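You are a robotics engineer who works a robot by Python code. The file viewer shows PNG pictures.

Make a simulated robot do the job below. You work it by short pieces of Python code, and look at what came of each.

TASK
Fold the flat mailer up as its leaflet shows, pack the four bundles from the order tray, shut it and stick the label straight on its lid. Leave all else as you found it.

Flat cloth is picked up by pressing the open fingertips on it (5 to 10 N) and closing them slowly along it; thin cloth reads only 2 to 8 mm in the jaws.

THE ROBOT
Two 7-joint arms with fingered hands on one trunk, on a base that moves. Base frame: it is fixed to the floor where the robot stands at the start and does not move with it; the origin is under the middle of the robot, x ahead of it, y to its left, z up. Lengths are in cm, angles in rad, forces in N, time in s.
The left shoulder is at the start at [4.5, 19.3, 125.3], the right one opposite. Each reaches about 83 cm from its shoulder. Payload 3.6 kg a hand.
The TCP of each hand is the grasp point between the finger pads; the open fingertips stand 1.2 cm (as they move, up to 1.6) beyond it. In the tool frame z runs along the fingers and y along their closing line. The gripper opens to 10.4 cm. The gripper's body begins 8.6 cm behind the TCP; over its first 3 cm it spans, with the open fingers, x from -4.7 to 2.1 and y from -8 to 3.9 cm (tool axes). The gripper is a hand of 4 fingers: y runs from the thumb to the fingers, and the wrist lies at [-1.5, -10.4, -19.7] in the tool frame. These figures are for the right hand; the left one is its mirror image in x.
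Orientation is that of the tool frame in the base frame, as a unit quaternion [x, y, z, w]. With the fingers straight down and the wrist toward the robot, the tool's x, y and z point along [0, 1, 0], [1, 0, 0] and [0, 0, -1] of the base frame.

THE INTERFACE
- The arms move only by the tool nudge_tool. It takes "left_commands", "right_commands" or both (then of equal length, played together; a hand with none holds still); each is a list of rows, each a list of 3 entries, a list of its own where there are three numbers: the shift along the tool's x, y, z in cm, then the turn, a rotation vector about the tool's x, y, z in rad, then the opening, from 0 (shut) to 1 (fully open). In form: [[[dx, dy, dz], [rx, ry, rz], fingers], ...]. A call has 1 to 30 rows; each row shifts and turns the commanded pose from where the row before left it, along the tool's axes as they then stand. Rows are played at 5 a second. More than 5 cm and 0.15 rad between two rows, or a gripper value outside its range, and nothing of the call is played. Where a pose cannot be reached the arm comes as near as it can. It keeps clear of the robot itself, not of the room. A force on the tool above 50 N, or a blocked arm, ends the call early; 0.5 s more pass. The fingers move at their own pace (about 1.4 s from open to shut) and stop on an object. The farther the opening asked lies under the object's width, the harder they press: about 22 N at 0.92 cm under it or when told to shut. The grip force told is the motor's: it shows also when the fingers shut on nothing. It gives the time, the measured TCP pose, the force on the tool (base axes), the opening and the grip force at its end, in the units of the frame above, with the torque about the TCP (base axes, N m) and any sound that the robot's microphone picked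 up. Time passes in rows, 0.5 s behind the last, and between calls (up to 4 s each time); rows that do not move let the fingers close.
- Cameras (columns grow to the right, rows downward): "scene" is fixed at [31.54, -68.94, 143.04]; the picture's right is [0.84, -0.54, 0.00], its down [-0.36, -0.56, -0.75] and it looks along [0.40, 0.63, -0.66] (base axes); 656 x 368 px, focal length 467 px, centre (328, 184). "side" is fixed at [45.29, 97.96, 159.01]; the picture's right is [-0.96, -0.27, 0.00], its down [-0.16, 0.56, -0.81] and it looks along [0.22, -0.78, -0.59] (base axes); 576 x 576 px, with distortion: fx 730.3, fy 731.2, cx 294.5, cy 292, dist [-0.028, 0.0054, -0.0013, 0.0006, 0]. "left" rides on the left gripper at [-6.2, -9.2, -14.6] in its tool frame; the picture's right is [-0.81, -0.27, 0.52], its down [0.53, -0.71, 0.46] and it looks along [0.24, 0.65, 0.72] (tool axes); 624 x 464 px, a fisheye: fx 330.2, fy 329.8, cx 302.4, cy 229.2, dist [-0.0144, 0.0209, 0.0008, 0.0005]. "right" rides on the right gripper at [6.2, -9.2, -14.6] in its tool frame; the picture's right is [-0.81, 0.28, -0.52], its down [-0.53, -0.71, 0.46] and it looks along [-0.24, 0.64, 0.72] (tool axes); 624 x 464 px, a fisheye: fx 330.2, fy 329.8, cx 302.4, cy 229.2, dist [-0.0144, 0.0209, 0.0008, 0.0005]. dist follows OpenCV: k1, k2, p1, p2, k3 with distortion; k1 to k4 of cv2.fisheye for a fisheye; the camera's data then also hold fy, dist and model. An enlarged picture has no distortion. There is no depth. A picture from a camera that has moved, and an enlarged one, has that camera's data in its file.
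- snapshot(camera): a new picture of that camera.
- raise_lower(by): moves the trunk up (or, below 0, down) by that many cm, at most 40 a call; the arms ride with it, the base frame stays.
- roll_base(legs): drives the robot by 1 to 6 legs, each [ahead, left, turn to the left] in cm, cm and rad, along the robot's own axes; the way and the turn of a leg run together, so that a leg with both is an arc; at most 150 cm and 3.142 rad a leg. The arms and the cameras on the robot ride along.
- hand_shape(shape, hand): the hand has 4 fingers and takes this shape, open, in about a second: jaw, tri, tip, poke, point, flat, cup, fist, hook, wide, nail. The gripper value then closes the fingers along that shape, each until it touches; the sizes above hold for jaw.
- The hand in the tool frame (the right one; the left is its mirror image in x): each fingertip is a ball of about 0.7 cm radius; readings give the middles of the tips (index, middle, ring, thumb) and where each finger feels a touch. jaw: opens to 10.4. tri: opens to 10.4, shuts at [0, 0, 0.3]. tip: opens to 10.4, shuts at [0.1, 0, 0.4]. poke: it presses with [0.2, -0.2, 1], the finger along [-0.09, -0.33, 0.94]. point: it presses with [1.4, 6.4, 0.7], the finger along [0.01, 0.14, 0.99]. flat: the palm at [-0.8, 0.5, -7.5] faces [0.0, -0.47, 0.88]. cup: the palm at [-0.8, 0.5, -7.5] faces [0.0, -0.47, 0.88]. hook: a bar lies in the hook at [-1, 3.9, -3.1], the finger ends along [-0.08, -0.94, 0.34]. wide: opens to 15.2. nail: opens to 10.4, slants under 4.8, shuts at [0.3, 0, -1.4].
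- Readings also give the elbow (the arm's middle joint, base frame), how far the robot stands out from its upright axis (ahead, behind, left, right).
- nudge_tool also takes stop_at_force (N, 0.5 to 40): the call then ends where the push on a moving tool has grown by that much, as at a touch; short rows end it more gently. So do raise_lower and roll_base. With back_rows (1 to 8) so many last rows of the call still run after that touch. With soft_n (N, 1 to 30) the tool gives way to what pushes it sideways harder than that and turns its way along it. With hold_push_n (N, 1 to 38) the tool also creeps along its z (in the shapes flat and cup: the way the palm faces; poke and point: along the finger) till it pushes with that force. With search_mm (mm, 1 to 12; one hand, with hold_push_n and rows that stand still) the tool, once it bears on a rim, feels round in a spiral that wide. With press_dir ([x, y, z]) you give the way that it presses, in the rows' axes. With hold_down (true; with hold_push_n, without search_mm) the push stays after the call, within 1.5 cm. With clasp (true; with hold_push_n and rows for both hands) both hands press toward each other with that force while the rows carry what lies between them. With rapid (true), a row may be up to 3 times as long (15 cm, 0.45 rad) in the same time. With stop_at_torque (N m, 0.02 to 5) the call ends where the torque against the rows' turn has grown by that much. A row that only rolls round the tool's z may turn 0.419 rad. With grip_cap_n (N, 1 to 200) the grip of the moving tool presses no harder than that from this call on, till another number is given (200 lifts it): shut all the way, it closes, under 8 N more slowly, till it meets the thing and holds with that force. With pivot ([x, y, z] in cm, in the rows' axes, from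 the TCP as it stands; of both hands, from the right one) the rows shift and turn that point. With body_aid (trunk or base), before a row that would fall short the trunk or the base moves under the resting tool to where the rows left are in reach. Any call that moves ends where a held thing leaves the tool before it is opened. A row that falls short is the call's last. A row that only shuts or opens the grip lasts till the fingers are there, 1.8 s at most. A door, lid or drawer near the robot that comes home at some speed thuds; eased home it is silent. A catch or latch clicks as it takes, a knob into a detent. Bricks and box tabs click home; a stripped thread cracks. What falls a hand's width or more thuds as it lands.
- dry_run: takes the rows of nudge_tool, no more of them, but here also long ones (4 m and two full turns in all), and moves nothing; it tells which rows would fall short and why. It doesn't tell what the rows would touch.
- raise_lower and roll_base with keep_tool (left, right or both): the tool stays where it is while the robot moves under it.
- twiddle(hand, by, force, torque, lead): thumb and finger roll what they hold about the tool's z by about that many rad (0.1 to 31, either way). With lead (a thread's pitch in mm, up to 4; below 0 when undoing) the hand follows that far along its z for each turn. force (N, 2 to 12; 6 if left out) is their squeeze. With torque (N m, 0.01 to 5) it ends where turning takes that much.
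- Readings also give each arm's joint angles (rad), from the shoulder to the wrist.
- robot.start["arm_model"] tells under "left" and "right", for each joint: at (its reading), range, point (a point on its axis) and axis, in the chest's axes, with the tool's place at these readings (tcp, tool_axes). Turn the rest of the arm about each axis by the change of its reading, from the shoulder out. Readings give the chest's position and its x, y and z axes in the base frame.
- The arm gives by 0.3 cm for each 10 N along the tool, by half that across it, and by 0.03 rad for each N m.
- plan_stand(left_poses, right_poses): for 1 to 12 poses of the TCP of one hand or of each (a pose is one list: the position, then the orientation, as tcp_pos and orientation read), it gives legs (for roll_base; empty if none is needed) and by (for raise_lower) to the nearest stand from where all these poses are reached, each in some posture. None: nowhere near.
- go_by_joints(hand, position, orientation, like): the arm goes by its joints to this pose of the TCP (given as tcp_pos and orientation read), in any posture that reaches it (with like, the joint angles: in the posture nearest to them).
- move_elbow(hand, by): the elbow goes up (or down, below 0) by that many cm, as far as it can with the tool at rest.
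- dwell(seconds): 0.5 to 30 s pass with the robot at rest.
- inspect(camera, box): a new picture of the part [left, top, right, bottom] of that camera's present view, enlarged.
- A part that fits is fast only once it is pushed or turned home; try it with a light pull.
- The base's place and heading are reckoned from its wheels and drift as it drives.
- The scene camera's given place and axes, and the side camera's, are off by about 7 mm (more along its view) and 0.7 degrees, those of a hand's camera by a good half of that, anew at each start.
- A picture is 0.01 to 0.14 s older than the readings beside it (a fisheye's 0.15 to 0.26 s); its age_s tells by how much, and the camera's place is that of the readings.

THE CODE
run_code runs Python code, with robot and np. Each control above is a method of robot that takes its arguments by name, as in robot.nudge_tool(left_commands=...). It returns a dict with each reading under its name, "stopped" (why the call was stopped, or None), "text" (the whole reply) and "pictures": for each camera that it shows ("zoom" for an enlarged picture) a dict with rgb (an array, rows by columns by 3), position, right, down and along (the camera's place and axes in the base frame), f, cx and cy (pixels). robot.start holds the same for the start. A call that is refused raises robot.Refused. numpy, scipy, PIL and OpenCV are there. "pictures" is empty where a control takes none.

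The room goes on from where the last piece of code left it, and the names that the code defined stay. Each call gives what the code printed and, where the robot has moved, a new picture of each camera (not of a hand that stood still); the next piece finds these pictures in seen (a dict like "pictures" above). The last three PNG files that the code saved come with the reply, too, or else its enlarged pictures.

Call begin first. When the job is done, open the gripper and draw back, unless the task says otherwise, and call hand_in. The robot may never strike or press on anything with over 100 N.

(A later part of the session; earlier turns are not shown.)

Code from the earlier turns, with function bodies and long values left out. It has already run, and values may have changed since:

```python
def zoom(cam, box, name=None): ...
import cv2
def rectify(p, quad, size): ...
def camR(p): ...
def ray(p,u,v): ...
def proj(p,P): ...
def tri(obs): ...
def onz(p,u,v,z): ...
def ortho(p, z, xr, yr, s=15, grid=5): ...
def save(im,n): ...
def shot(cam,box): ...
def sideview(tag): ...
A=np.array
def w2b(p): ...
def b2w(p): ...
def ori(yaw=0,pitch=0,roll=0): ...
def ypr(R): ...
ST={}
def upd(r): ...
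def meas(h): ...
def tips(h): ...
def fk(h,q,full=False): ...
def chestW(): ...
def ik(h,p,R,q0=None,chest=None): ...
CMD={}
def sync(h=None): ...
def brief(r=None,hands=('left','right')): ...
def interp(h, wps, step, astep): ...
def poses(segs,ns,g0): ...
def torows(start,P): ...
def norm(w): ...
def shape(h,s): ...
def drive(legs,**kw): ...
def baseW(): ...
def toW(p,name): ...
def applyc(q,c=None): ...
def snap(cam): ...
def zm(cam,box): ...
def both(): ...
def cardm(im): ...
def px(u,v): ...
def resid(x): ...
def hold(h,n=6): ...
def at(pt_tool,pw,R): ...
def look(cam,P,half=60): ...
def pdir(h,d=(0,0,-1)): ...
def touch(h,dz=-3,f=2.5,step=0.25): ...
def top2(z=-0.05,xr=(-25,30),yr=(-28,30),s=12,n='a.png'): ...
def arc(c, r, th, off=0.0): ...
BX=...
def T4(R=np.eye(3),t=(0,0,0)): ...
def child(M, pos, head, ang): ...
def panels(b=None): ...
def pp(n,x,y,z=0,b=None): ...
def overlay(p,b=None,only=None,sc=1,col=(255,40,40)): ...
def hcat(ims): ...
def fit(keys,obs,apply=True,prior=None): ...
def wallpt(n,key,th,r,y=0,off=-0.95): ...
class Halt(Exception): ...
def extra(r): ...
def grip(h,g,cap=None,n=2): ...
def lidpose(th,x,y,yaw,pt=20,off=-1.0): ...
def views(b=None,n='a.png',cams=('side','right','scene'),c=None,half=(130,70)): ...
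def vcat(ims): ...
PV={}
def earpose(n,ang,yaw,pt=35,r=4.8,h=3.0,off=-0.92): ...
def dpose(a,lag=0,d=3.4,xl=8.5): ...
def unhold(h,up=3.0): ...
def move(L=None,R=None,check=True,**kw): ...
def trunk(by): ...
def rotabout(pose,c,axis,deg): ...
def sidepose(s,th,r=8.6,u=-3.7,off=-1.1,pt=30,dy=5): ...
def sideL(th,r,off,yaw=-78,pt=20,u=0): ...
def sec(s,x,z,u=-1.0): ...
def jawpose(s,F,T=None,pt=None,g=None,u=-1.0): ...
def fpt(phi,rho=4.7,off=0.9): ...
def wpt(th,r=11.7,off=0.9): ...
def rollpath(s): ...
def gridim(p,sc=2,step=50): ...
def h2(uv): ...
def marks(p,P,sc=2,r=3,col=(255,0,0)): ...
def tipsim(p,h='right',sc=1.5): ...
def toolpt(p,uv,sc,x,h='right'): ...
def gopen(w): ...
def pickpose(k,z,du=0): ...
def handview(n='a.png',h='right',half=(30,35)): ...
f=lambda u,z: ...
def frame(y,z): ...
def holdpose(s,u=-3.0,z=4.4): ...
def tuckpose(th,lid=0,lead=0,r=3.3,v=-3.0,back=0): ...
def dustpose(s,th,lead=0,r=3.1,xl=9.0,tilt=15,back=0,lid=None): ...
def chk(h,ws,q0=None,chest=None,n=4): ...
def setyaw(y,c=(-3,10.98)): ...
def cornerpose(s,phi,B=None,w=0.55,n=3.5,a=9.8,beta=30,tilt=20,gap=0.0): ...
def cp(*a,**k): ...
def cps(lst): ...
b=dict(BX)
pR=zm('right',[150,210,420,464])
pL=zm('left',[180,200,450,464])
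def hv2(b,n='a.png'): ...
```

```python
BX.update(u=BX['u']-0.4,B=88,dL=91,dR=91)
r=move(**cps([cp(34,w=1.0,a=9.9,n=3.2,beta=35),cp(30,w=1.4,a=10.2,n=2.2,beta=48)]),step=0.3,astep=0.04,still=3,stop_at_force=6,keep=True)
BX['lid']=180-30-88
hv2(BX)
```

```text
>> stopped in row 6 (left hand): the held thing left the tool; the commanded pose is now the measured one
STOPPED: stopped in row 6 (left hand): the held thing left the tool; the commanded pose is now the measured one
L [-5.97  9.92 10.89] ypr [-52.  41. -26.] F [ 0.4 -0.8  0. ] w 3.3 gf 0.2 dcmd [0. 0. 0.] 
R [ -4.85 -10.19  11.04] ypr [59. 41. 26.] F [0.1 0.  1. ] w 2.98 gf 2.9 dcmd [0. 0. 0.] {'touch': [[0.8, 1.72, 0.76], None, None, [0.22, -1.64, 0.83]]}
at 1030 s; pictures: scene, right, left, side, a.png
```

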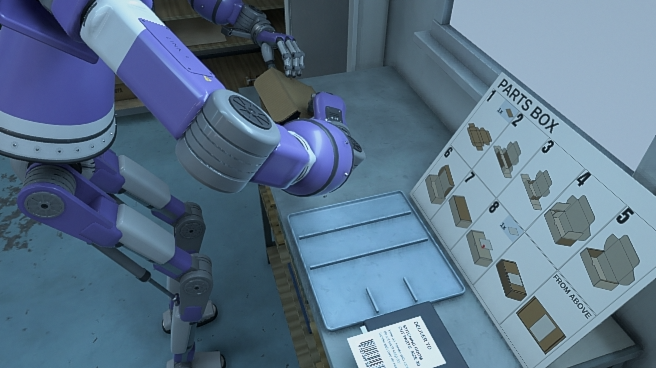

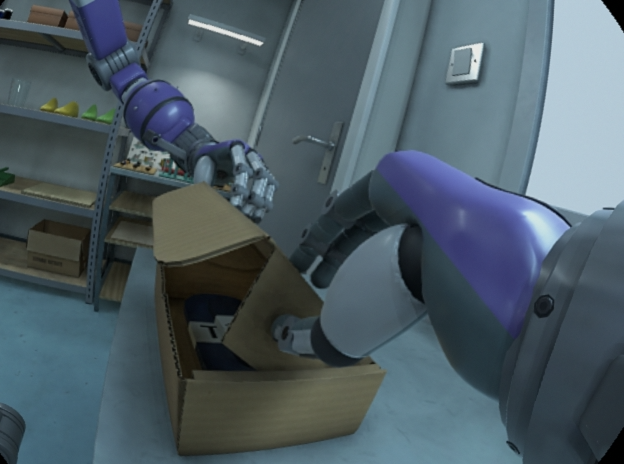

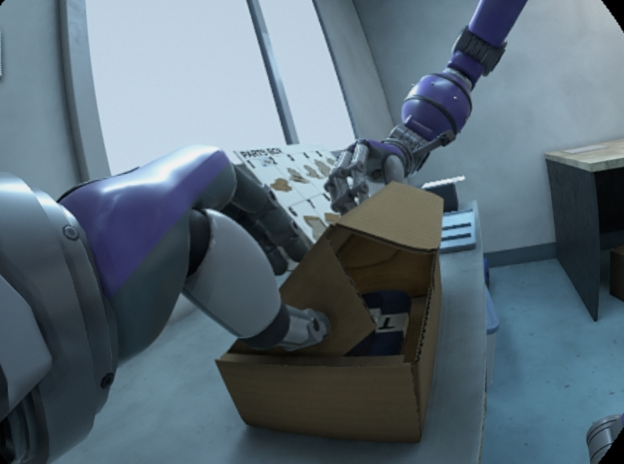

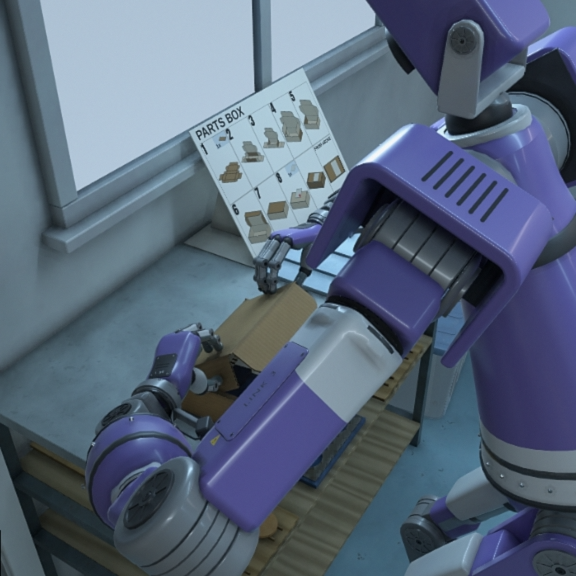

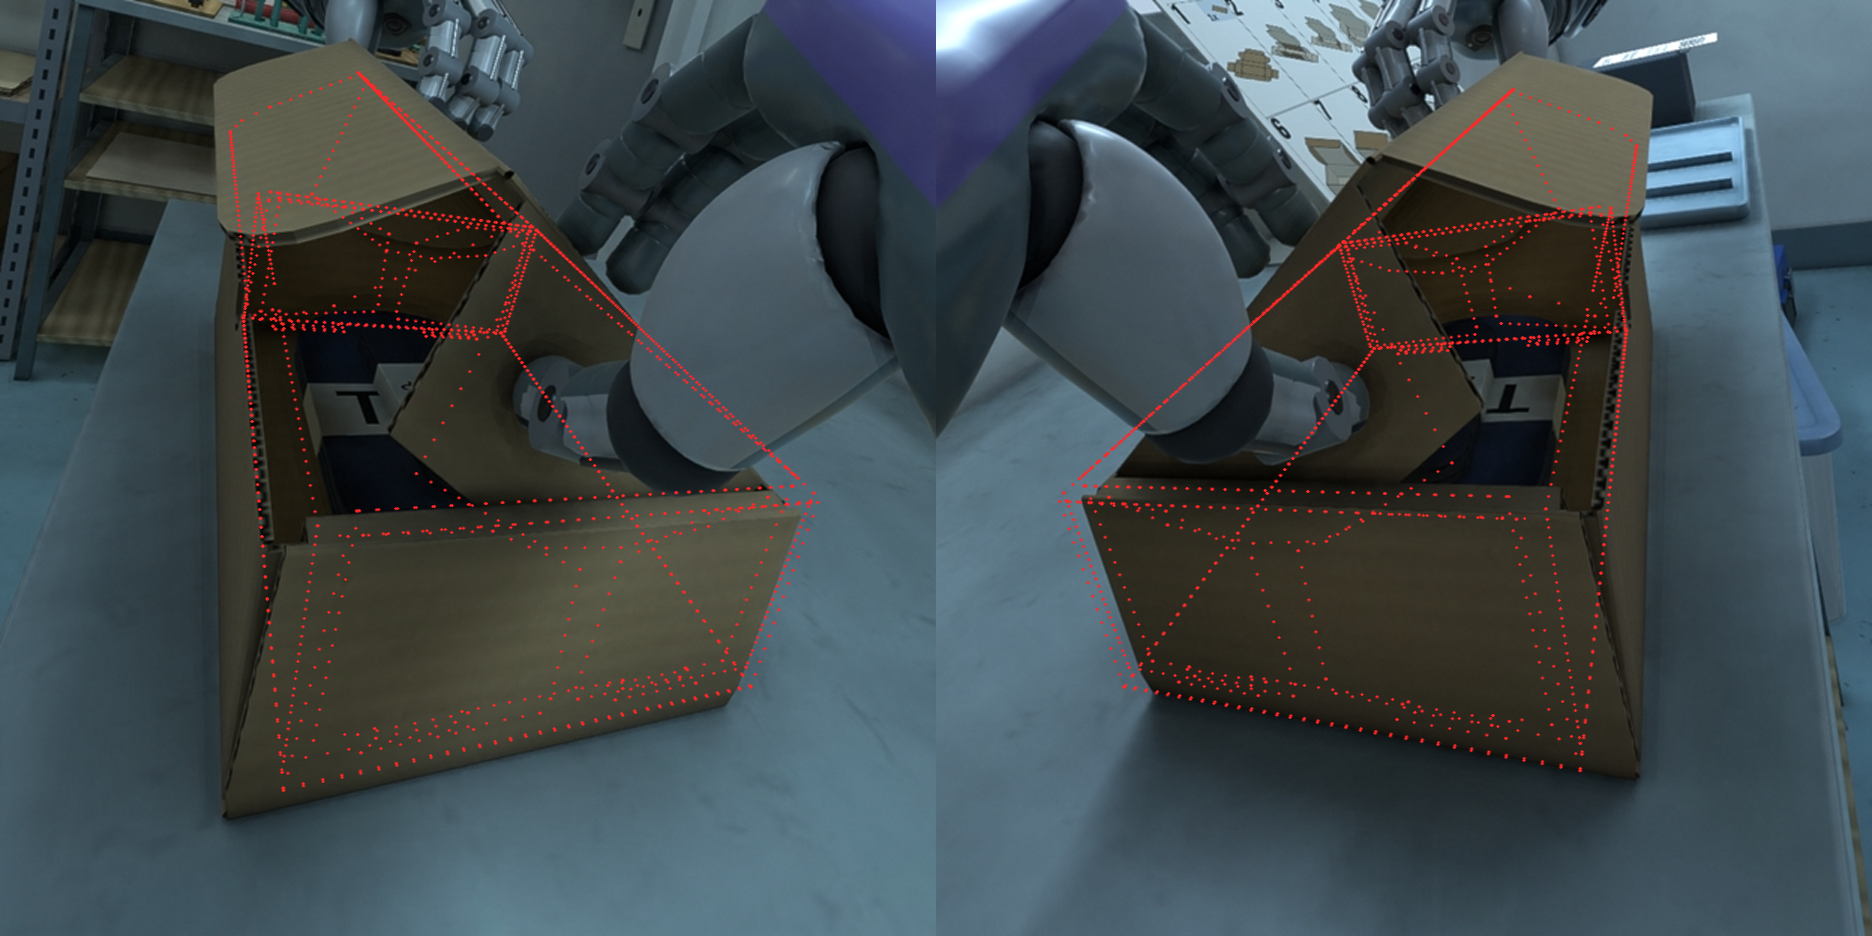

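```python
def px(uv,sc=1.5,off=0): return ((uv[0]-off+.5)/sc-.5,(uv[1]+.5)/sc-.5)
pR,pL=PV['right'],PV['left']
obs=[(pR,'base',(-6.7,-11.45,-0.1),px((226,817))),(pR,'base',(6.7,-11.45,-0.1),px((727,705))),(pR,'lid',(12.85,-9.8),px((509,174))),(pR,'dR',(5.5,10.6),px((391,433))),
(pL,'base',(-6.7,11.45,-0.1),px((1638,777),off=936)),(pL,'base',(6.7,11.45,-0.1),px((1153,694),off=936)),(pL,'lid',(12.85,9.8),px((1371,159),off=936)),(pL,'dL',(5.5,-10.6),px((1482,411),off=936)),
(pR,'tuck',(5.7,-7.9),px((222,232))),(pL,'tuck',(5.7,7.9),px((1638,218),off=936)),(pR,'F',(6.3,10.95),px((266,550))),(pL,'F',(6.3,-10.95),px((1600,512),off=936))]
fit(['u','v','yaw','B','lid','dL','dR','tuck','F'],obs)
print('phi',180-BX['B']-BX['lid'])
Mi=np.linalg.inv(panels()['lid'][0])
for h in('left','right'): print(h,(np.c_[tips(h),np.ones(4)]@Mi.T)[:,:3].round(2).tolist())
save(hcat([overlay(p,BX,sc=1.5) for p in (pR,pL)]),'a.png')
```

```text
{'u': np.float64(-4.64), 'v': np.float64(-0.33), 'yaw': np.float64(3.41), 'B': np.float64(90.52), 'lid': np.float64(52.41), 'dL': np.float64(83.94), 'dR': np.float64(85.07), 'tuck': np.float64(65.21), 'F': np.float64(85.67)} res [0.08 0.06 0.06 0.1  0.03 0.06 0.09 0.08 0.1  0.07 0.24 0.18]
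phi 37.0694362146231
left [[9.25, 8.33, -0.91], [7.7, 8.93, -1.48], [6.35, 9.43, -2.13], [8.35, 11.59, 2.71]]
right [[9.35, -7.97, -0.82], [7.83, -8.52, -1.16], [6.33, -9.42, -1.5], [8.69, -10.86, 2.22]]
at 1030 s; pictures: a.png
```

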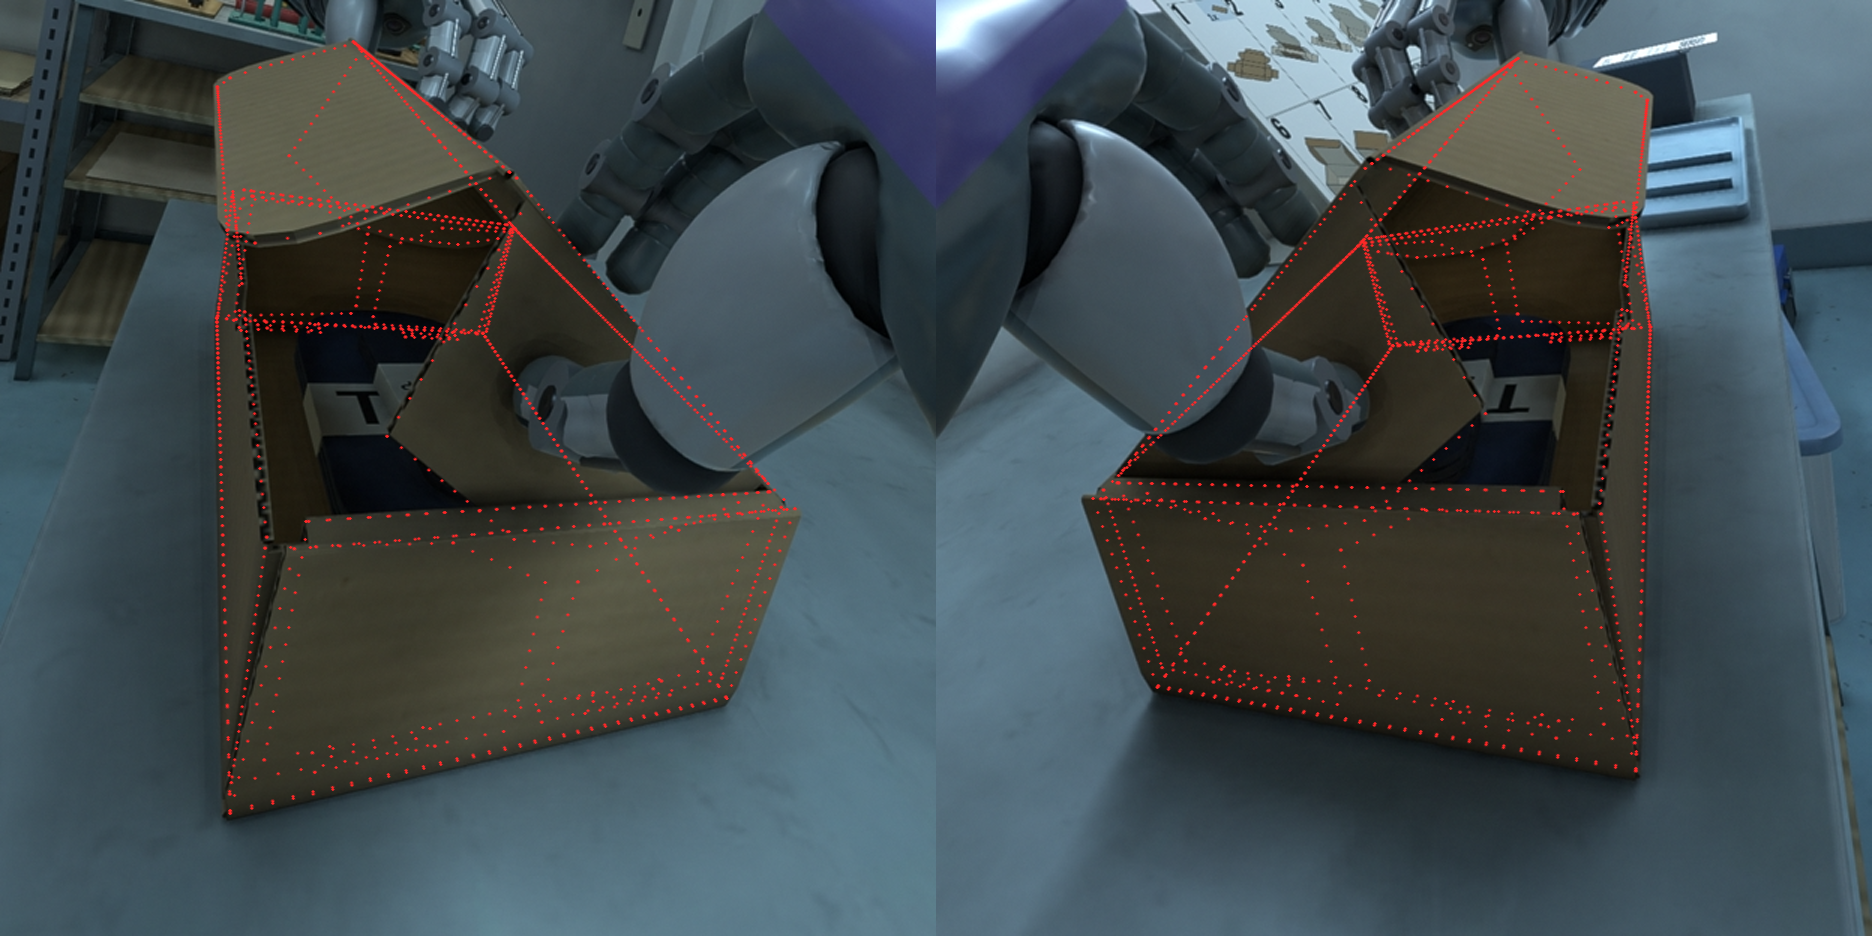

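```python
sync()
ev=panels()['base'][0][:3,1]
r=move(R=(CMD['right'][0]-ev*0.7,None),step=0.2,still=1,keep=True)
sync()
r=move(L=(CMD['left'][0]+[-0.3,0,-1.15],None),R=(CMD['right'][0]+[-0.3,0,-1.1],None),step=0.2,still=3,stop_at_force=6,keep=True)
BX['lid']=180-29.5-BX['B']; BX.update(dL=87,dR=87)
hv2(BX)
```

```text
>> stopped in row 4 (right hand): the held thing left the tool; the commanded pose is now the measured one
STOPPED: stopped in row 4 (right hand): the held thing left the tool; the commanded pose is now the measured one
R [ -4.83 -10.53  11.02] ypr [59. 41. 26.] F [-0.1 -0.2 -0.1] w 3.36 gf 0.0 dcmd [0. 0. 0.] 
L [-6.41  9.9   9.77] ypr [-52.  41. -26.] F [-0.2  0.4  2.1] w 3.23 gf 0.0 dcmd [ 0.17  0.02 -0.01] {'touch': [[-0.73, 1.92, 0.76], None, None, None]}
R [ -5.32 -10.49   9.83] ypr [59. 41. 26.] F [-0.1  0.1  1.3] w 3.46 gf 0.0 dcmd [ 0.2  -0.04  0.09] {'touch': [[0.7, 1.87, 0.69], None, None, None]}
at 1034 s; pictures: scene, right, left, side, a.png
```

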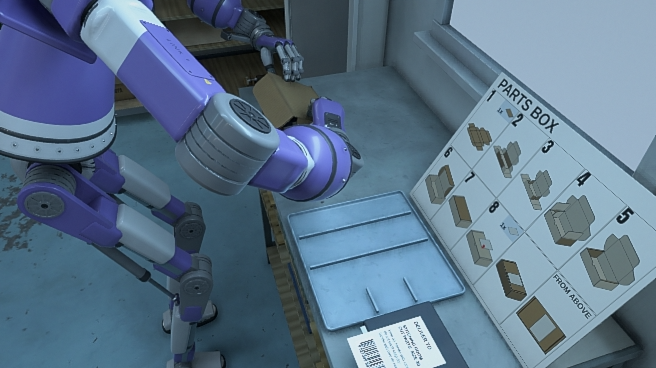

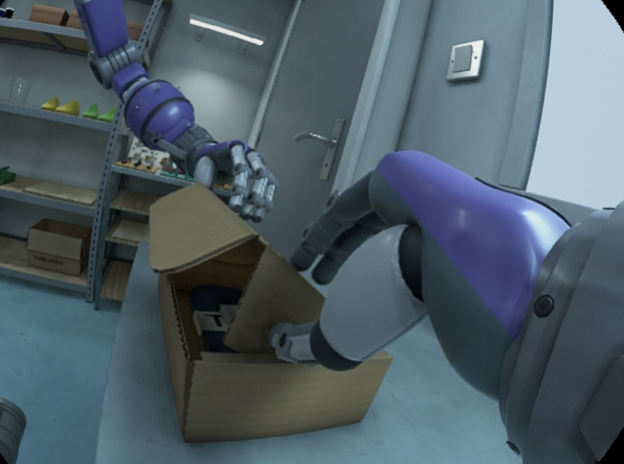

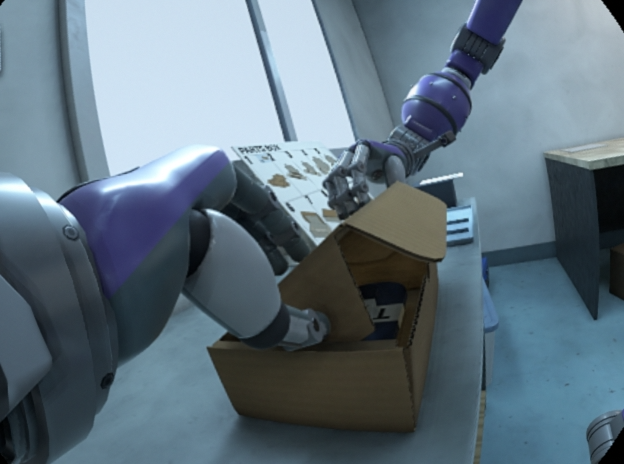

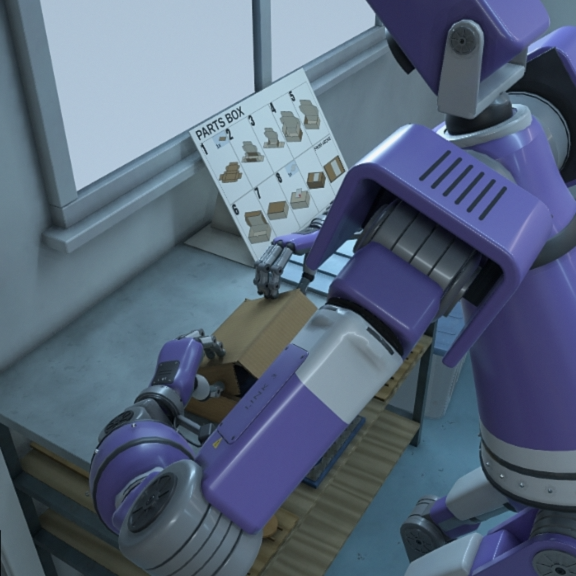

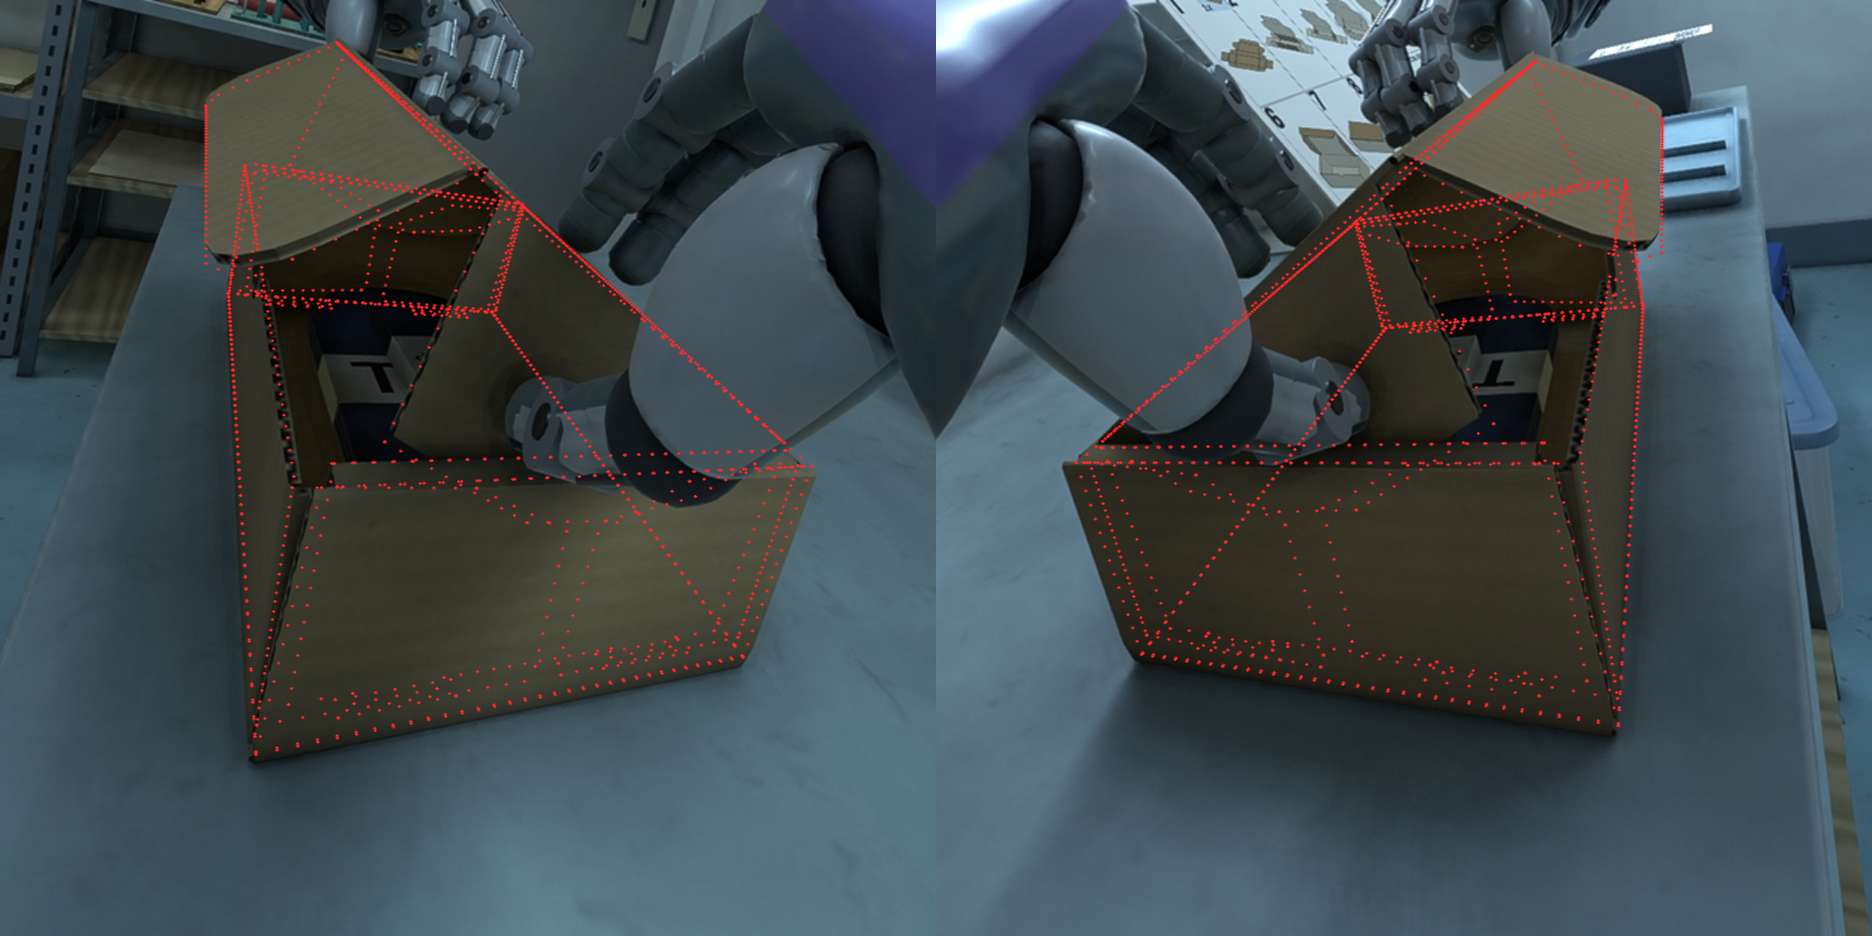

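```python
BX['lid']=180-30.5-BX['B']; BX.update(dL=86,dR=86,tuck=64)
def frontpose(phi,th,r=3.7,s=2.4,v=0.0,B=None,gapT=0.0,gapF=0.0,b0=None):
    B=BX['B'] if B is None else B; b={'B':B,'lid':180-phi-B,'tuck':th,**(b0 or {})}
    T=pp('tuck',r,v,-0.85-gapT,b); F=pp('lid',12.85-s,v,-0.85-gapF,b); d=F-T; L=np.linalg.norm(d)
    ev=panels(b)['base'][0][:3,1]; y=d/L; Rr=frame(y,np.cross(ev,y))
    return at((0,-L/2,0.35),T,Rr),Rr,round(float((L/2-0.7)/5.25),3)
f0=frontpose(30.5,64,gapT=0.5,gapF=0.4,v=-1.5); print(f0[0],ypr(f0[1]),f0[2])
p0,R0=CMD['right']
pa=[(p0+[0,-2,2.5],R0,0.45),(p0+[-3,-3,7],ori(35,30,12),0.6),(f0[0]+[-0.5,-2,5],f0[1],f0[2]),f0]
fp=[frontpose(30.5,80,v=-1.5),frontpose(30,98,v=-1.5),frontpose(20,95,v=-1.5)]
chk('right',[meas('right')]+pa+fp)
move(R=pa+fp,dry=True)
move(R=pa[:3],step=1.5,still=2)
r=move(R=pa[3],step=0.6,still=2,stop_at_force=3)
print(np.round(ST['right_joint angles'],2)); brief()
views(BX,cams=('side','right','left','scene'),c=pp('base',0,0,7),half=(100,55))
```

```text
[-9.63 -2.13 12.46] [ 3.41  6.77 -0.  ] 0.493
[ -5.3 -10.5   9.8] [59. 41. 26.] q [ 1.3   1.05 -1.64  1.63  0.06  0.76  1.14] e0.00 elb [-25. -45.  34.] wr [ -7. -32.  16.]
[ -5.1 -12.5  12.4] [59. 41. 26.] q [ 1.36  1.13 -1.65  1.68  0.04  0.79  1.2 ] e0.00 elb [-26. -46.  36.] wr [ -6. -34.  18.]
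[ -8.1 -13.5  16.9] [35. 30. 12.] q [ 0.21  1.36 -0.45  2.41  0.1  -0.2   1.06] e0.01 elb [-38. -50.  37.] wr [-20. -29.  28.]
[-10.1  -4.1  17.5] [ 3.  7. -0.] q [ 1.19  0.5  -1.33  2.49  0.17 -1.99  1.37] e1.84 elb [-18. -32.  25.] wr [-21.  -5.  35.]
[-9.6 -2.1 12.5] [ 3.  7. -0.] q [ 1.16  0.52 -1.47  2.42  0.03 -1.86  1.45] e0.00 elb [-19. -32.  24.] wr [-22.  -4.  31.]
[-9.4 -2.1 11.6] [ 3. 18.  0.] q [ 1.12  0.53 -1.64  2.41 -0.29 -1.82  1.5 ] e0.00 elb [-21. -33.  24.] wr [-25.  -5.  27.]
[-9.1 -2.1 11.1] [ 3. 30.  0.] q [ 1.09  0.54 -1.79  2.34 -0.61 -1.8   1.57] e0.00 elb [-22. -33.  23.] wr [-28.  -5.  23.]
[-9.9 -2.1  9.1] [ 3. 38.  0.] q [ 1.04  0.52 -1.9   2.23 -0.85 -1.79  1.66] e0.00 elb [-23. -33.  22.] wr [-30.  -5.  18.]
right hand would fall short: row 11, 12, 13, 14, 15, 16, 17 (row 11: joint 4 at its end (1 is at the shoulder); short by 0.9 cm and 0.07 rad; another posture of the arm reaches the last pose; with body_aid the robot looks for a place from which the rows are in reach)
right fingertips at the last pose, as now bent (base frame): [[73.5, 12.8, 86.6], [73.1, 11.1, 86.6], [72.7, 9.5, 86.9], [69.5, 13.0, 83.7]]
right hand would fall short: row 12, 13, 14, 15, 16, 17, 18 (row 12: joint 4 at its end (1 is at the shoulder); short by 0.9 cm and 0.07 rad; the last pose is in reach with the trunk moved by 5.0 cm; with body_aid the robot looks for a place from which the rows are in reach)
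right fingertips at the last pose, as now bent (base frame): [[73.0, 10.9, 93.7], [72.6, 9.2, 93.7], [72.3, 7.5, 94.0], [68.1, 11.3, 93.2]]
Traceback (most recent call last):
  File "code149", line 13, in <module>
    move(R=pa[:3],step=1.5,still=2)
    ~~~~^^^^^^^^^^^^^^^^^^^^^^^^^^^
  File "code53", line 8, in move
    if 'every row' not in r['text']: print(r['text']); raise Halt('dry run: short')
                                                       ^^^^^^^^^^^^^^^^^^^^^^^^^^^^
Halt: dry run: short
at 1034 s; pictures: scene, side
```

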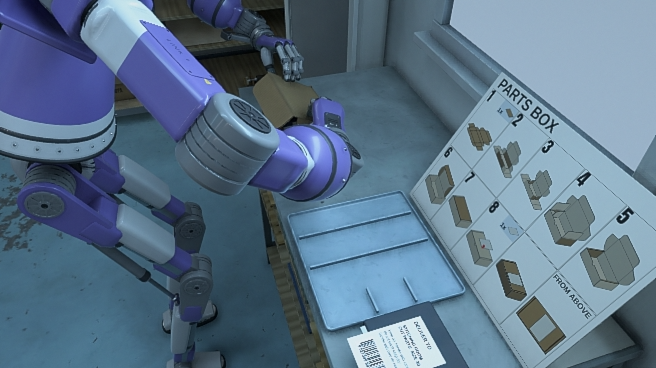

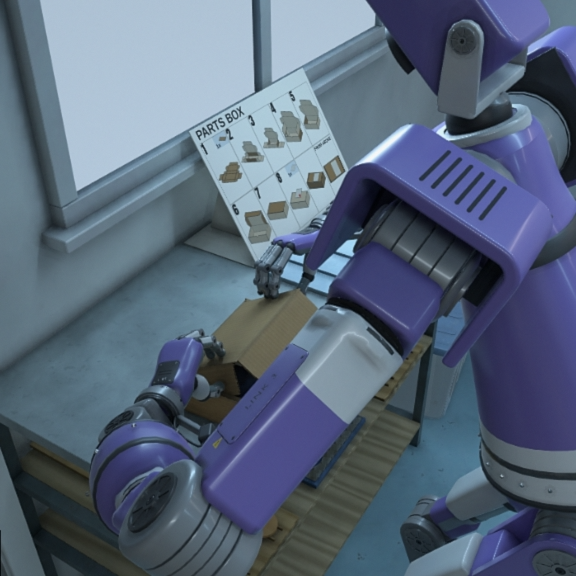

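```python
trunk(6); brief()
p0,R0=CMD['right']
f0=frontpose(30.5,64,gapT=0.5,gapF=0.4,v=-1.5,s=2.0)
pa=[(p0+[0,-2,2.5],R0,0.45),(p0+[-1,-1,6],ori(35,25,12),0.6),(f0[0]+[0.5,-1.5,4],f0[1],0.6),f0]
fp=[frontpose(30.5,80,v=-1.5),frontpose(30,98,v=-1.5),frontpose(20,95,v=-1.5)]
move(R=pa+fp,dry=True)
def blockpose(gap=0.0,z=2.0,v=3.0,pt=15,g=0.6):
    Rr=ori(BX['yaw']-90-4.5,pt,0); I=A([-0.6,0.68+5.25*g,0.4])
    return at(I,pp('base',6.8+0.75+gap,v-3.8,z),Rr),Rr,g
bp=blockpose()
chk('left',[meas('left'),(A([0,13,14]),ori(-80,25,-8)),(bp[0]+[1.5,0,8],bp[1]),bp])
move(L=[(A([0,13,14]),ori(-80,25,-8)),(bp[0]+[1.5,0,8],bp[1]),bp],dry=True)
```

```text
chest [-43.45  -0.24  52.4 ] None
L [-6.44  9.9   9.68] ypr [-52.  41. -26.] F [0.8 0.1 0.6] w 3.43 gf 0.1 dcmd [0. 0. 0.] {'touch': [[-0.71, 1.83, 0.74], None, None, None]}
R [ -5.37 -10.52   9.92] ypr [59. 41. 26.] F [ 0.3 -0.3  0.2] w 3.46 gf 0.2 dcmd [0. 0. 0.] 
every row is in reach
right fingertips at the last pose, as now bent (base frame): [[73.7, 12.7, 86.6], [73.4, 11.0, 86.6], [72.9, 9.4, 86.9], [69.7, 12.9, 83.7]]
[-6.4  9.9  9.7] [-52.  41. -26.] q [ 0.67  0.88 -1.11  1.41 -0.24  0.8   1.25] e0.00 elb [-31.  41.  33.] wr [-10.  31.  16.]
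[ 0 13 14] [-80.  25.  -8.] q [ 1.16  0.88 -1.36  1.34 -0.67  0.93  1.57] e0.00 elb [-23.  41.  39.] wr [ 1. 31. 27.]
[5.1 3.1 9.2] [-91.  15.  -0.] q [ 1.29  0.49 -1.49  1.04 -0.88  0.88  1.59] e0.00 elb [-16.  31.  37.] wr [ 7. 18. 26.]
[3.6 3.1 1.2] [-91.  15.  -0.] q [ 1.15  0.35 -1.44  0.74 -0.84  0.92  1.35] e0.00 elb [-17.  27.  33.] wr [ 5. 18. 18.]
every row is in reach
left fingertips at the last pose, as now bent (base frame): [[84.5, 11.8, 77.9], [86.1, 11.3, 78.0], [87.7, 10.9, 78.4], [86.4, 16.3, 76.7]]
at 1035 s; pictures: scene, side
```

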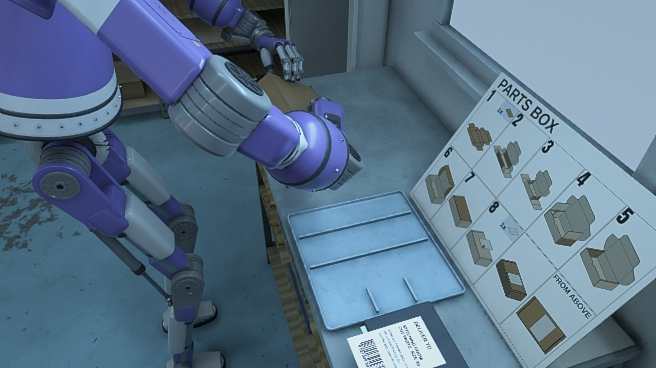

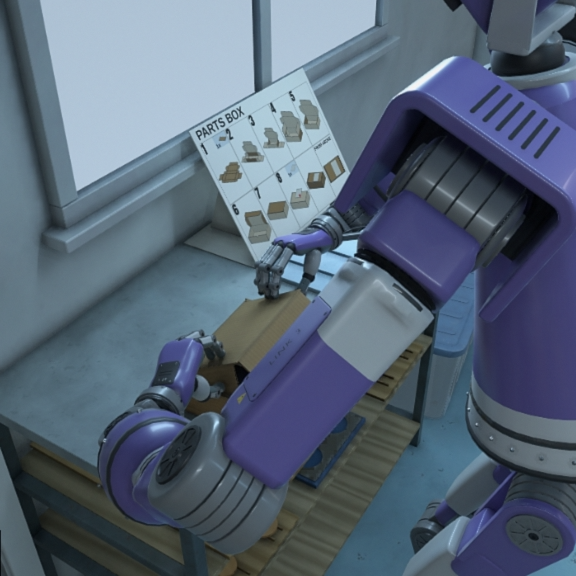

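```python
move(R=pa[:3],step=1.5,still=2)
r=move(R=pa[3],step=0.6,still=2,stop_at_force=3)
print(np.round(ST['right_joint angles'],2)); brief()
views(BX,cams=('side','right','left','scene'),c=pp('base',0,0,7),half=(100,55))
```

```text
R [-9.13 -3.73 16.54] ypr [4. 9. 0.] F [ 0.2  0.1 -0.3] w 6.02 gf 0.1 dcmd [-0.18  0.08  0.02] 
R [-9.96 -1.95 12.6 ] ypr [ 3.  9. -0.] F [ 0.2  0.2 -0. ] w 4.86 gf 0.0 dcmd [ 0.14 -0.19 -0.04] 
[ 0.49  0.44 -1.09  2.22 -0.29 -1.54  1.07]
L [-6.4   9.96  9.69] ypr [-52.  41. -26.] F [0.8 0.1 0.8] w 3.36 gf 0.0 dcmd [-0.04 -0.05 -0.01] {'touch': [[-0.71, 1.99, 0.82], None, None, None]}
R [-9.96 -1.95 12.6 ] ypr [ 3.  9. -0.] F [ 0.2  0.2 -0. ] w 4.86 gf 0.0 dcmd [ 0.14 -0.19 -0.04]
at 1042 s; pictures: scene, right, side, a.png
```

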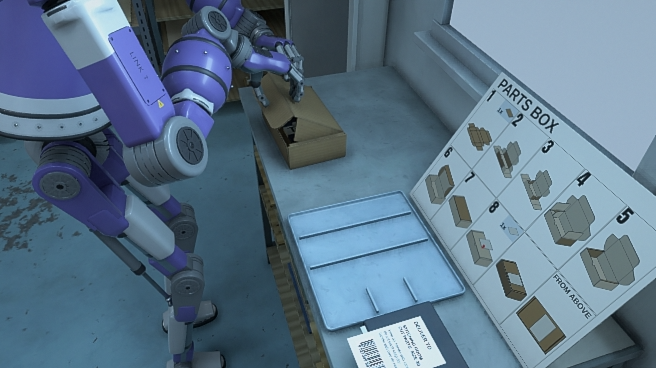

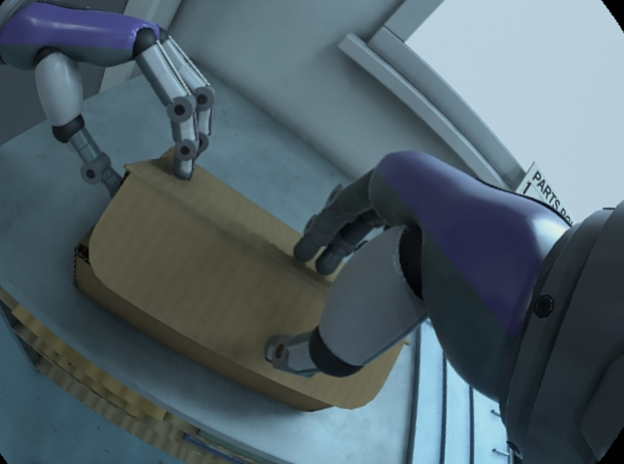

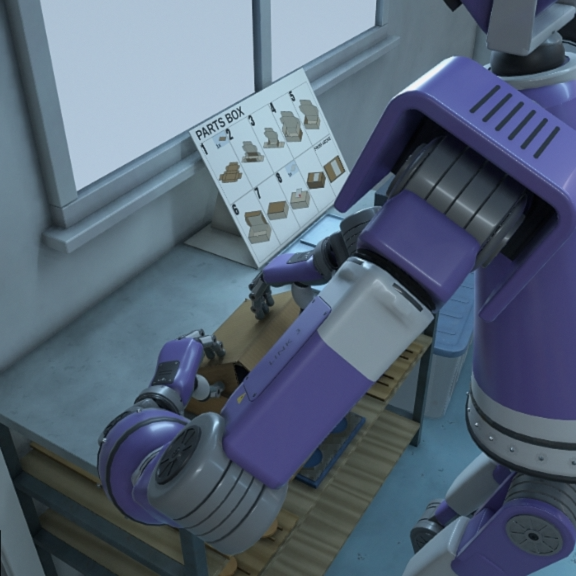

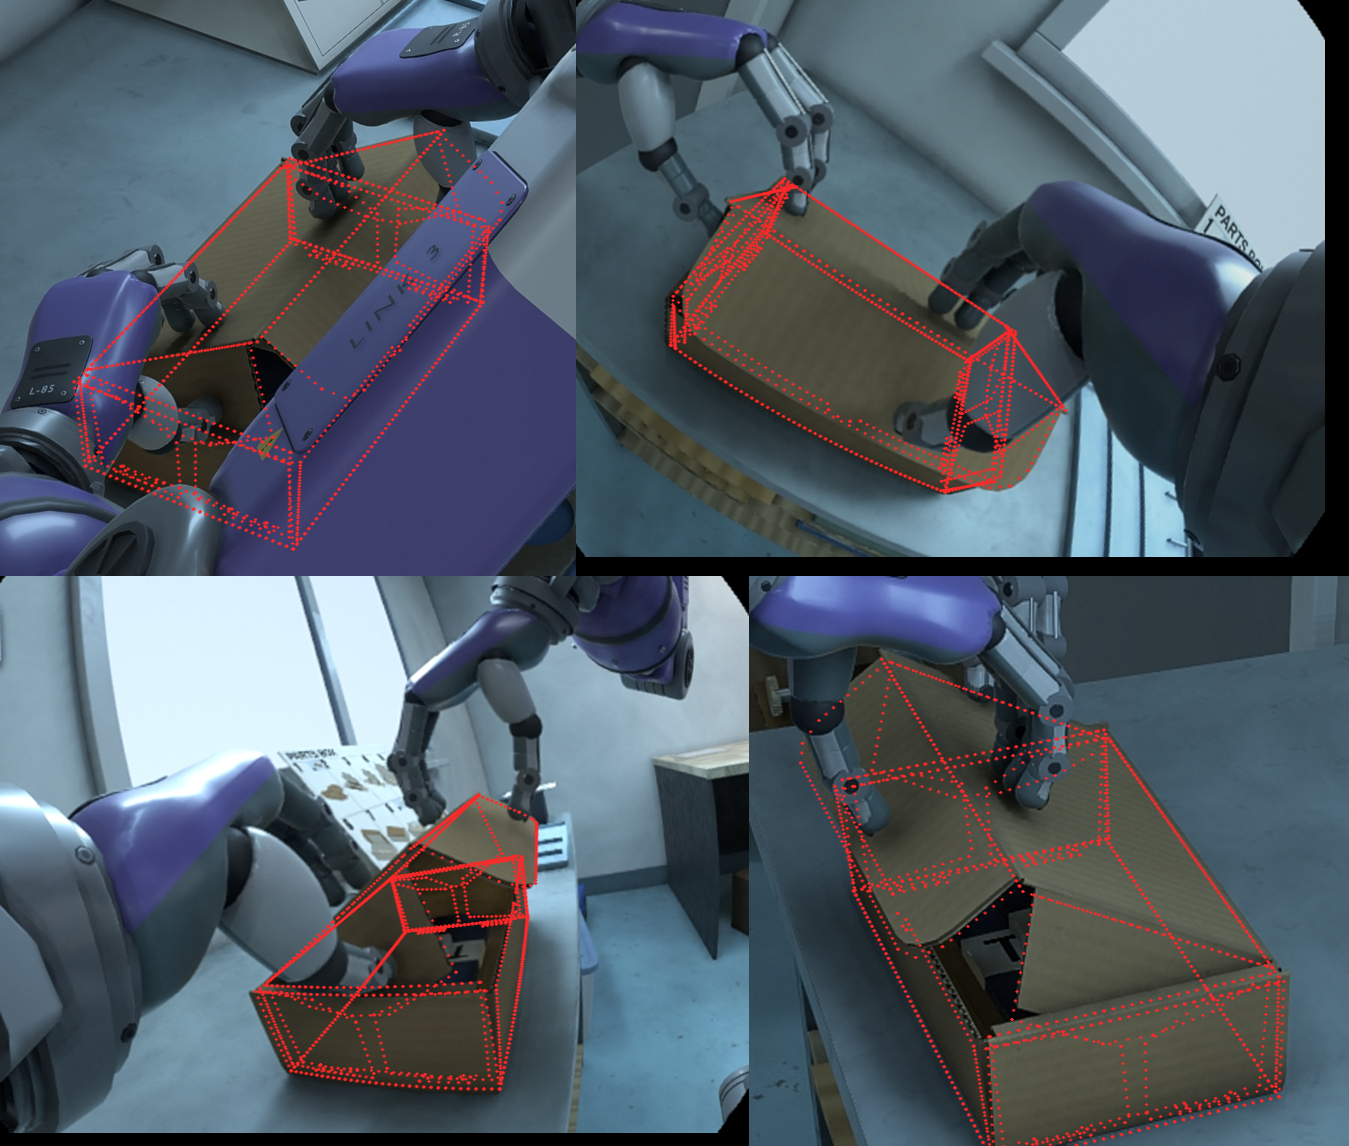

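```python
bp=blockpose(gap=0.15,z=3.0,v=0.0,pt=5); b1=blockpose(gap=1.5,z=3.0,v=0.0,pt=5)
p0,R0=CMD['left']
pl=[(p0+[0,2,3],R0,0.45),(A([0,12,14]),ori(-80,20,-8),0.6),(b1[0]+[0,0,8],b1[1],0.6)]
move(L=pl+[b1,bp],dry=True)
move(L=pl,step=1.5,still=1)
r=move(L=b1,step=1,still=1,stop_at_force=3)
r=move(L=bp,step=0.3,still=2,stop_at_force=2)
Mi=np.linalg.inv(panels()['base'][0]); print((np.c_[tips('left'),np.ones(4)]@Mi.T)[:,:3].round(2).tolist())
brief()
views(BX,cams=('side','right','left','scene'),c=pp('base',0,0,7),half=(100,55))
```

```text
every row is in reach
left fingertips at the last pose, as now bent (base frame): [[84.0, 8.9, 79.2], [85.7, 8.4, 79.3], [87.2, 7.9, 79.6], [86.0, 13.5, 78.9]]
L [ 5.49  0.25 11.13] ypr [-91.   5.  -0.] F [ 0.5 -0.3  0. ] w 6.38 gf 0.0 dcmd [-0.2  -0.   -0.25] 
L [5.1  0.19 2.78] ypr [-91.   5.   0.] F [-0.5 -0.5 -0.1] w 6.38 gf 0.1 dcmd [0.19 0.06 0.1 ] 
L [4.05 0.17 3.08] ypr [-91.   5.  -0.] F [-0.2 -0.   0.1] w 6.38 gf 0.0 dcmd [-0.1 -0.  -0.2] 
[[7.76, -3.81, 3.22], [9.53, -3.89, 3.24], [11.08, -4.19, 3.63], [9.03, 3.81, 2.57]]
L [4.05 0.17 3.08] ypr [-91.   5.  -0.] F [-0.2 -0.   0.1] w 6.38 gf 0.0 dcmd [-0.1 -0.  -0.2] 
R [-9.82 -2.02 12.63] ypr [ 3.  9. -0.] F [ 0.4 -0.1  0.5] w 4.84 gf 0.0 dcmd [ 0.   -0.13 -0.07] {'touch': [None, [-1.25, 2.98, 1.03], None, None]}
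at 1052 s; pictures: scene, left, side, a.png
```

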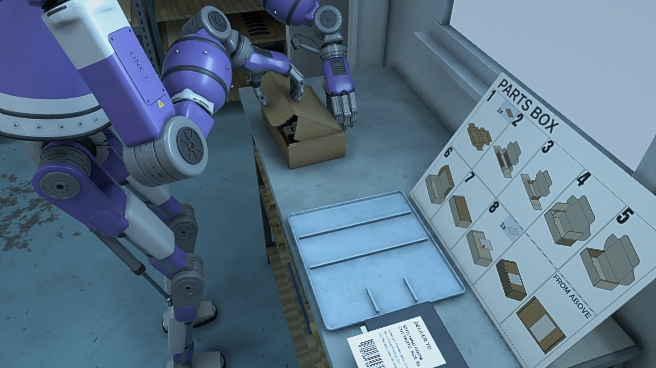

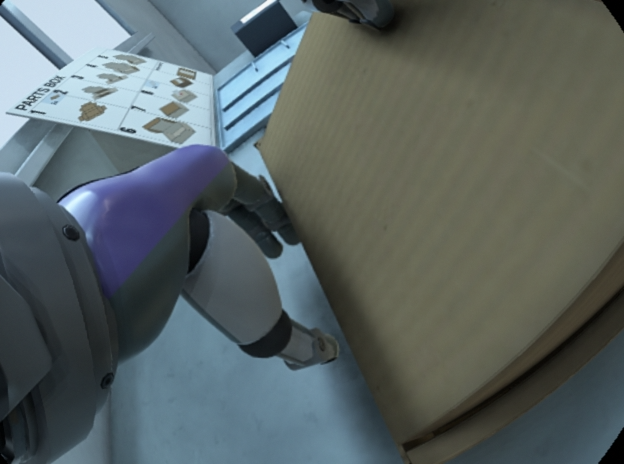

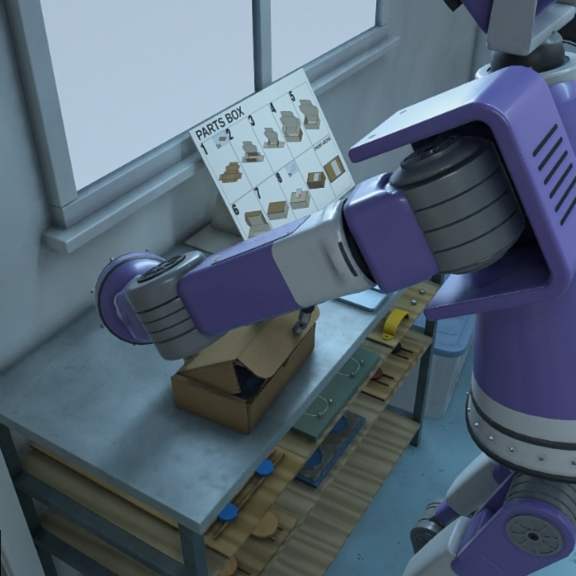

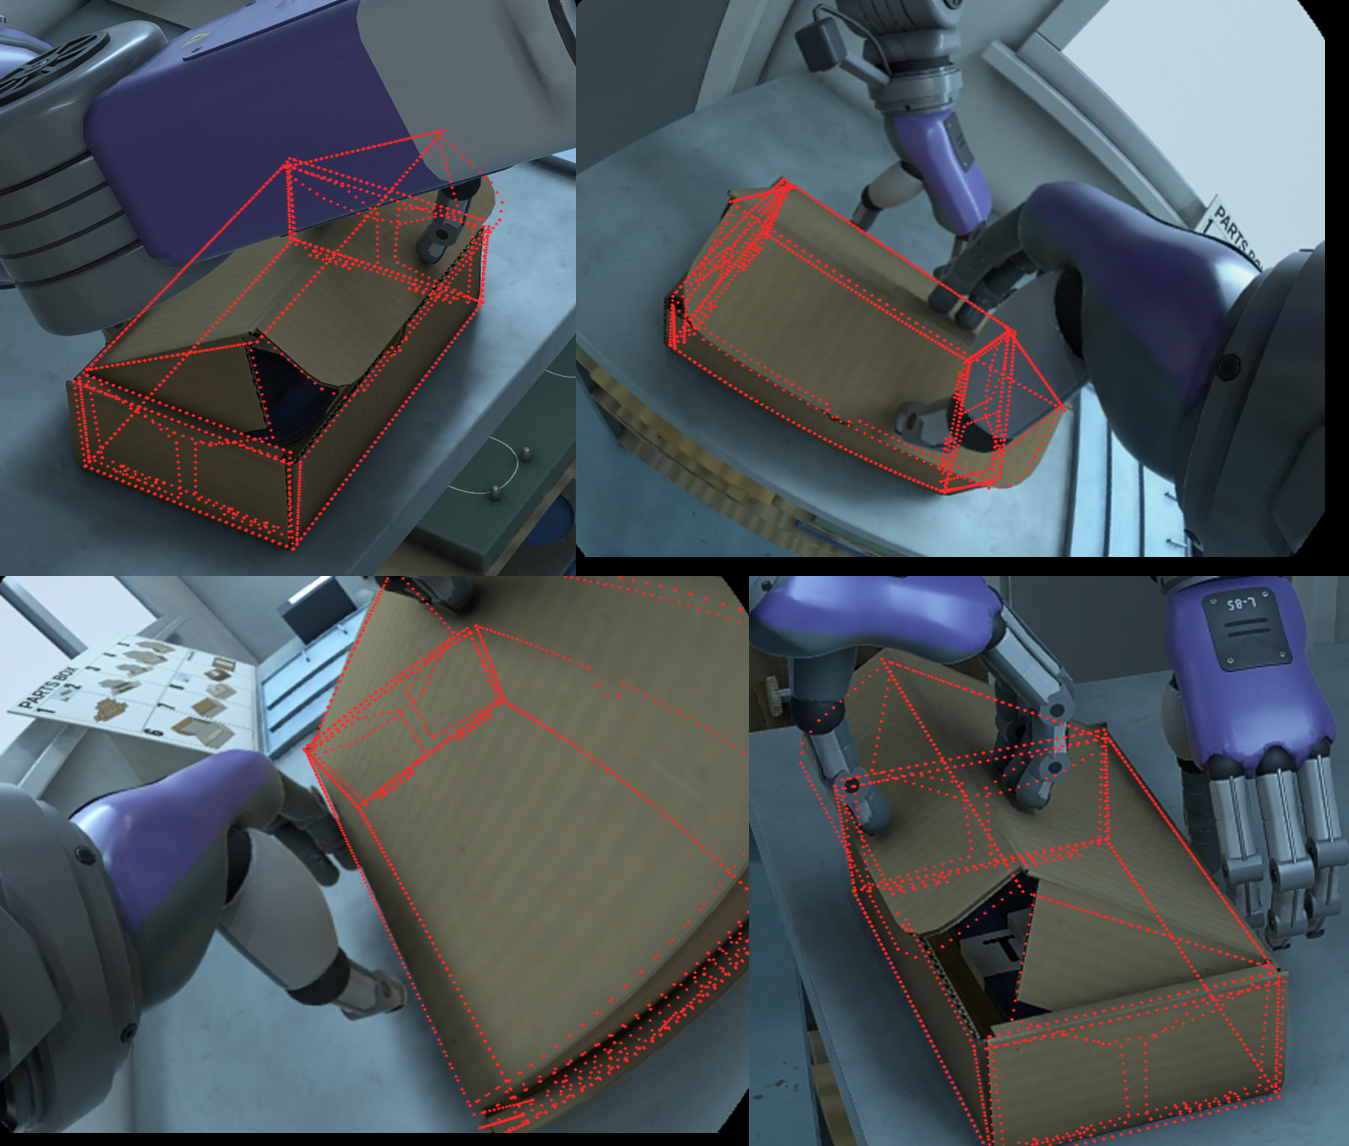

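```python
def blockpose(gap=0.0,z=2.0,v=3.0,pt=15,g=0.6):
    Rr=ori(BX['yaw']-90+4.5,pt,0); I=A([-0.6,0.68+5.25*g,0.4])
    return at(I,pp('base',6.8+0.75+gap,v-3.8,z),Rr),Rr,g
r=move(L=blockpose(gap=0.2,z=3.0,v=0.0,pt=5),step=0.3,astep=0.04,still=2,stop_at_force=2)
print((np.c_[tips('left'),np.ones(4)]@Mi.T)[:,:3].round(2).tolist())
fp=[frontpose(32,66,v=-1.5,s=2.2),frontpose(31,80,v=-1.5,B=89),frontpose(30.5,92,v=-1.5,B=88)]
r=move(R=fp,step=0.25,astep=0.04,still=3,stop_at_force=9,keep=True,grip_cap_n=22)
brief()
views({'B':88,'lid':180-30.5-88,'tuck':92},cams=('side','right','scene'),c=pp('base',0,0,7),half=(90,50))
```

```text
L [3.22 0.32 2.7 ] ypr [-82.   5.  -0.] F [ 0.8 -0.1 -0.2] w 6.38 gf 0.1 dcmd [ 0.17 -0.09  0.18] 
[[7.56, -3.71, 2.83], [9.32, -3.51, 2.85], [10.9, -3.56, 3.24], [7.59, 4.01, 2.2]]
R [-8.97 -1.94 11.37] ypr [ 4. 25. -0.] F [-2.9 -0.2  2.1] w 4.06 gf 0.1 dcmd [ 0.06 -0.15 -0.08] {'touch': [None, None, None, [0.0, -2.65, 0.9]]}
L [3.4  0.3  2.75] ypr [-82.   5.  -0.] F [2.9 0.4 1. ] w 6.43 gf 5.4 dcmd [-0.02 -0.06  0.13] {'touch': [[-1.55, 4.4, -2.71], None, None, [-0.87, -4.44, -3.4]]}
R [-8.97 -1.94 11.37] ypr [ 4. 25. -0.] F [-2.9 -0.2  2.1] w 4.06 gf 0.1 dcmd [ 0.06 -0.15 -0.08] {'touch': [None, None, None, [0.0, -2.65, 0.9]]}
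at 1057 s; pictures: scene, right, left, side, a.png
```

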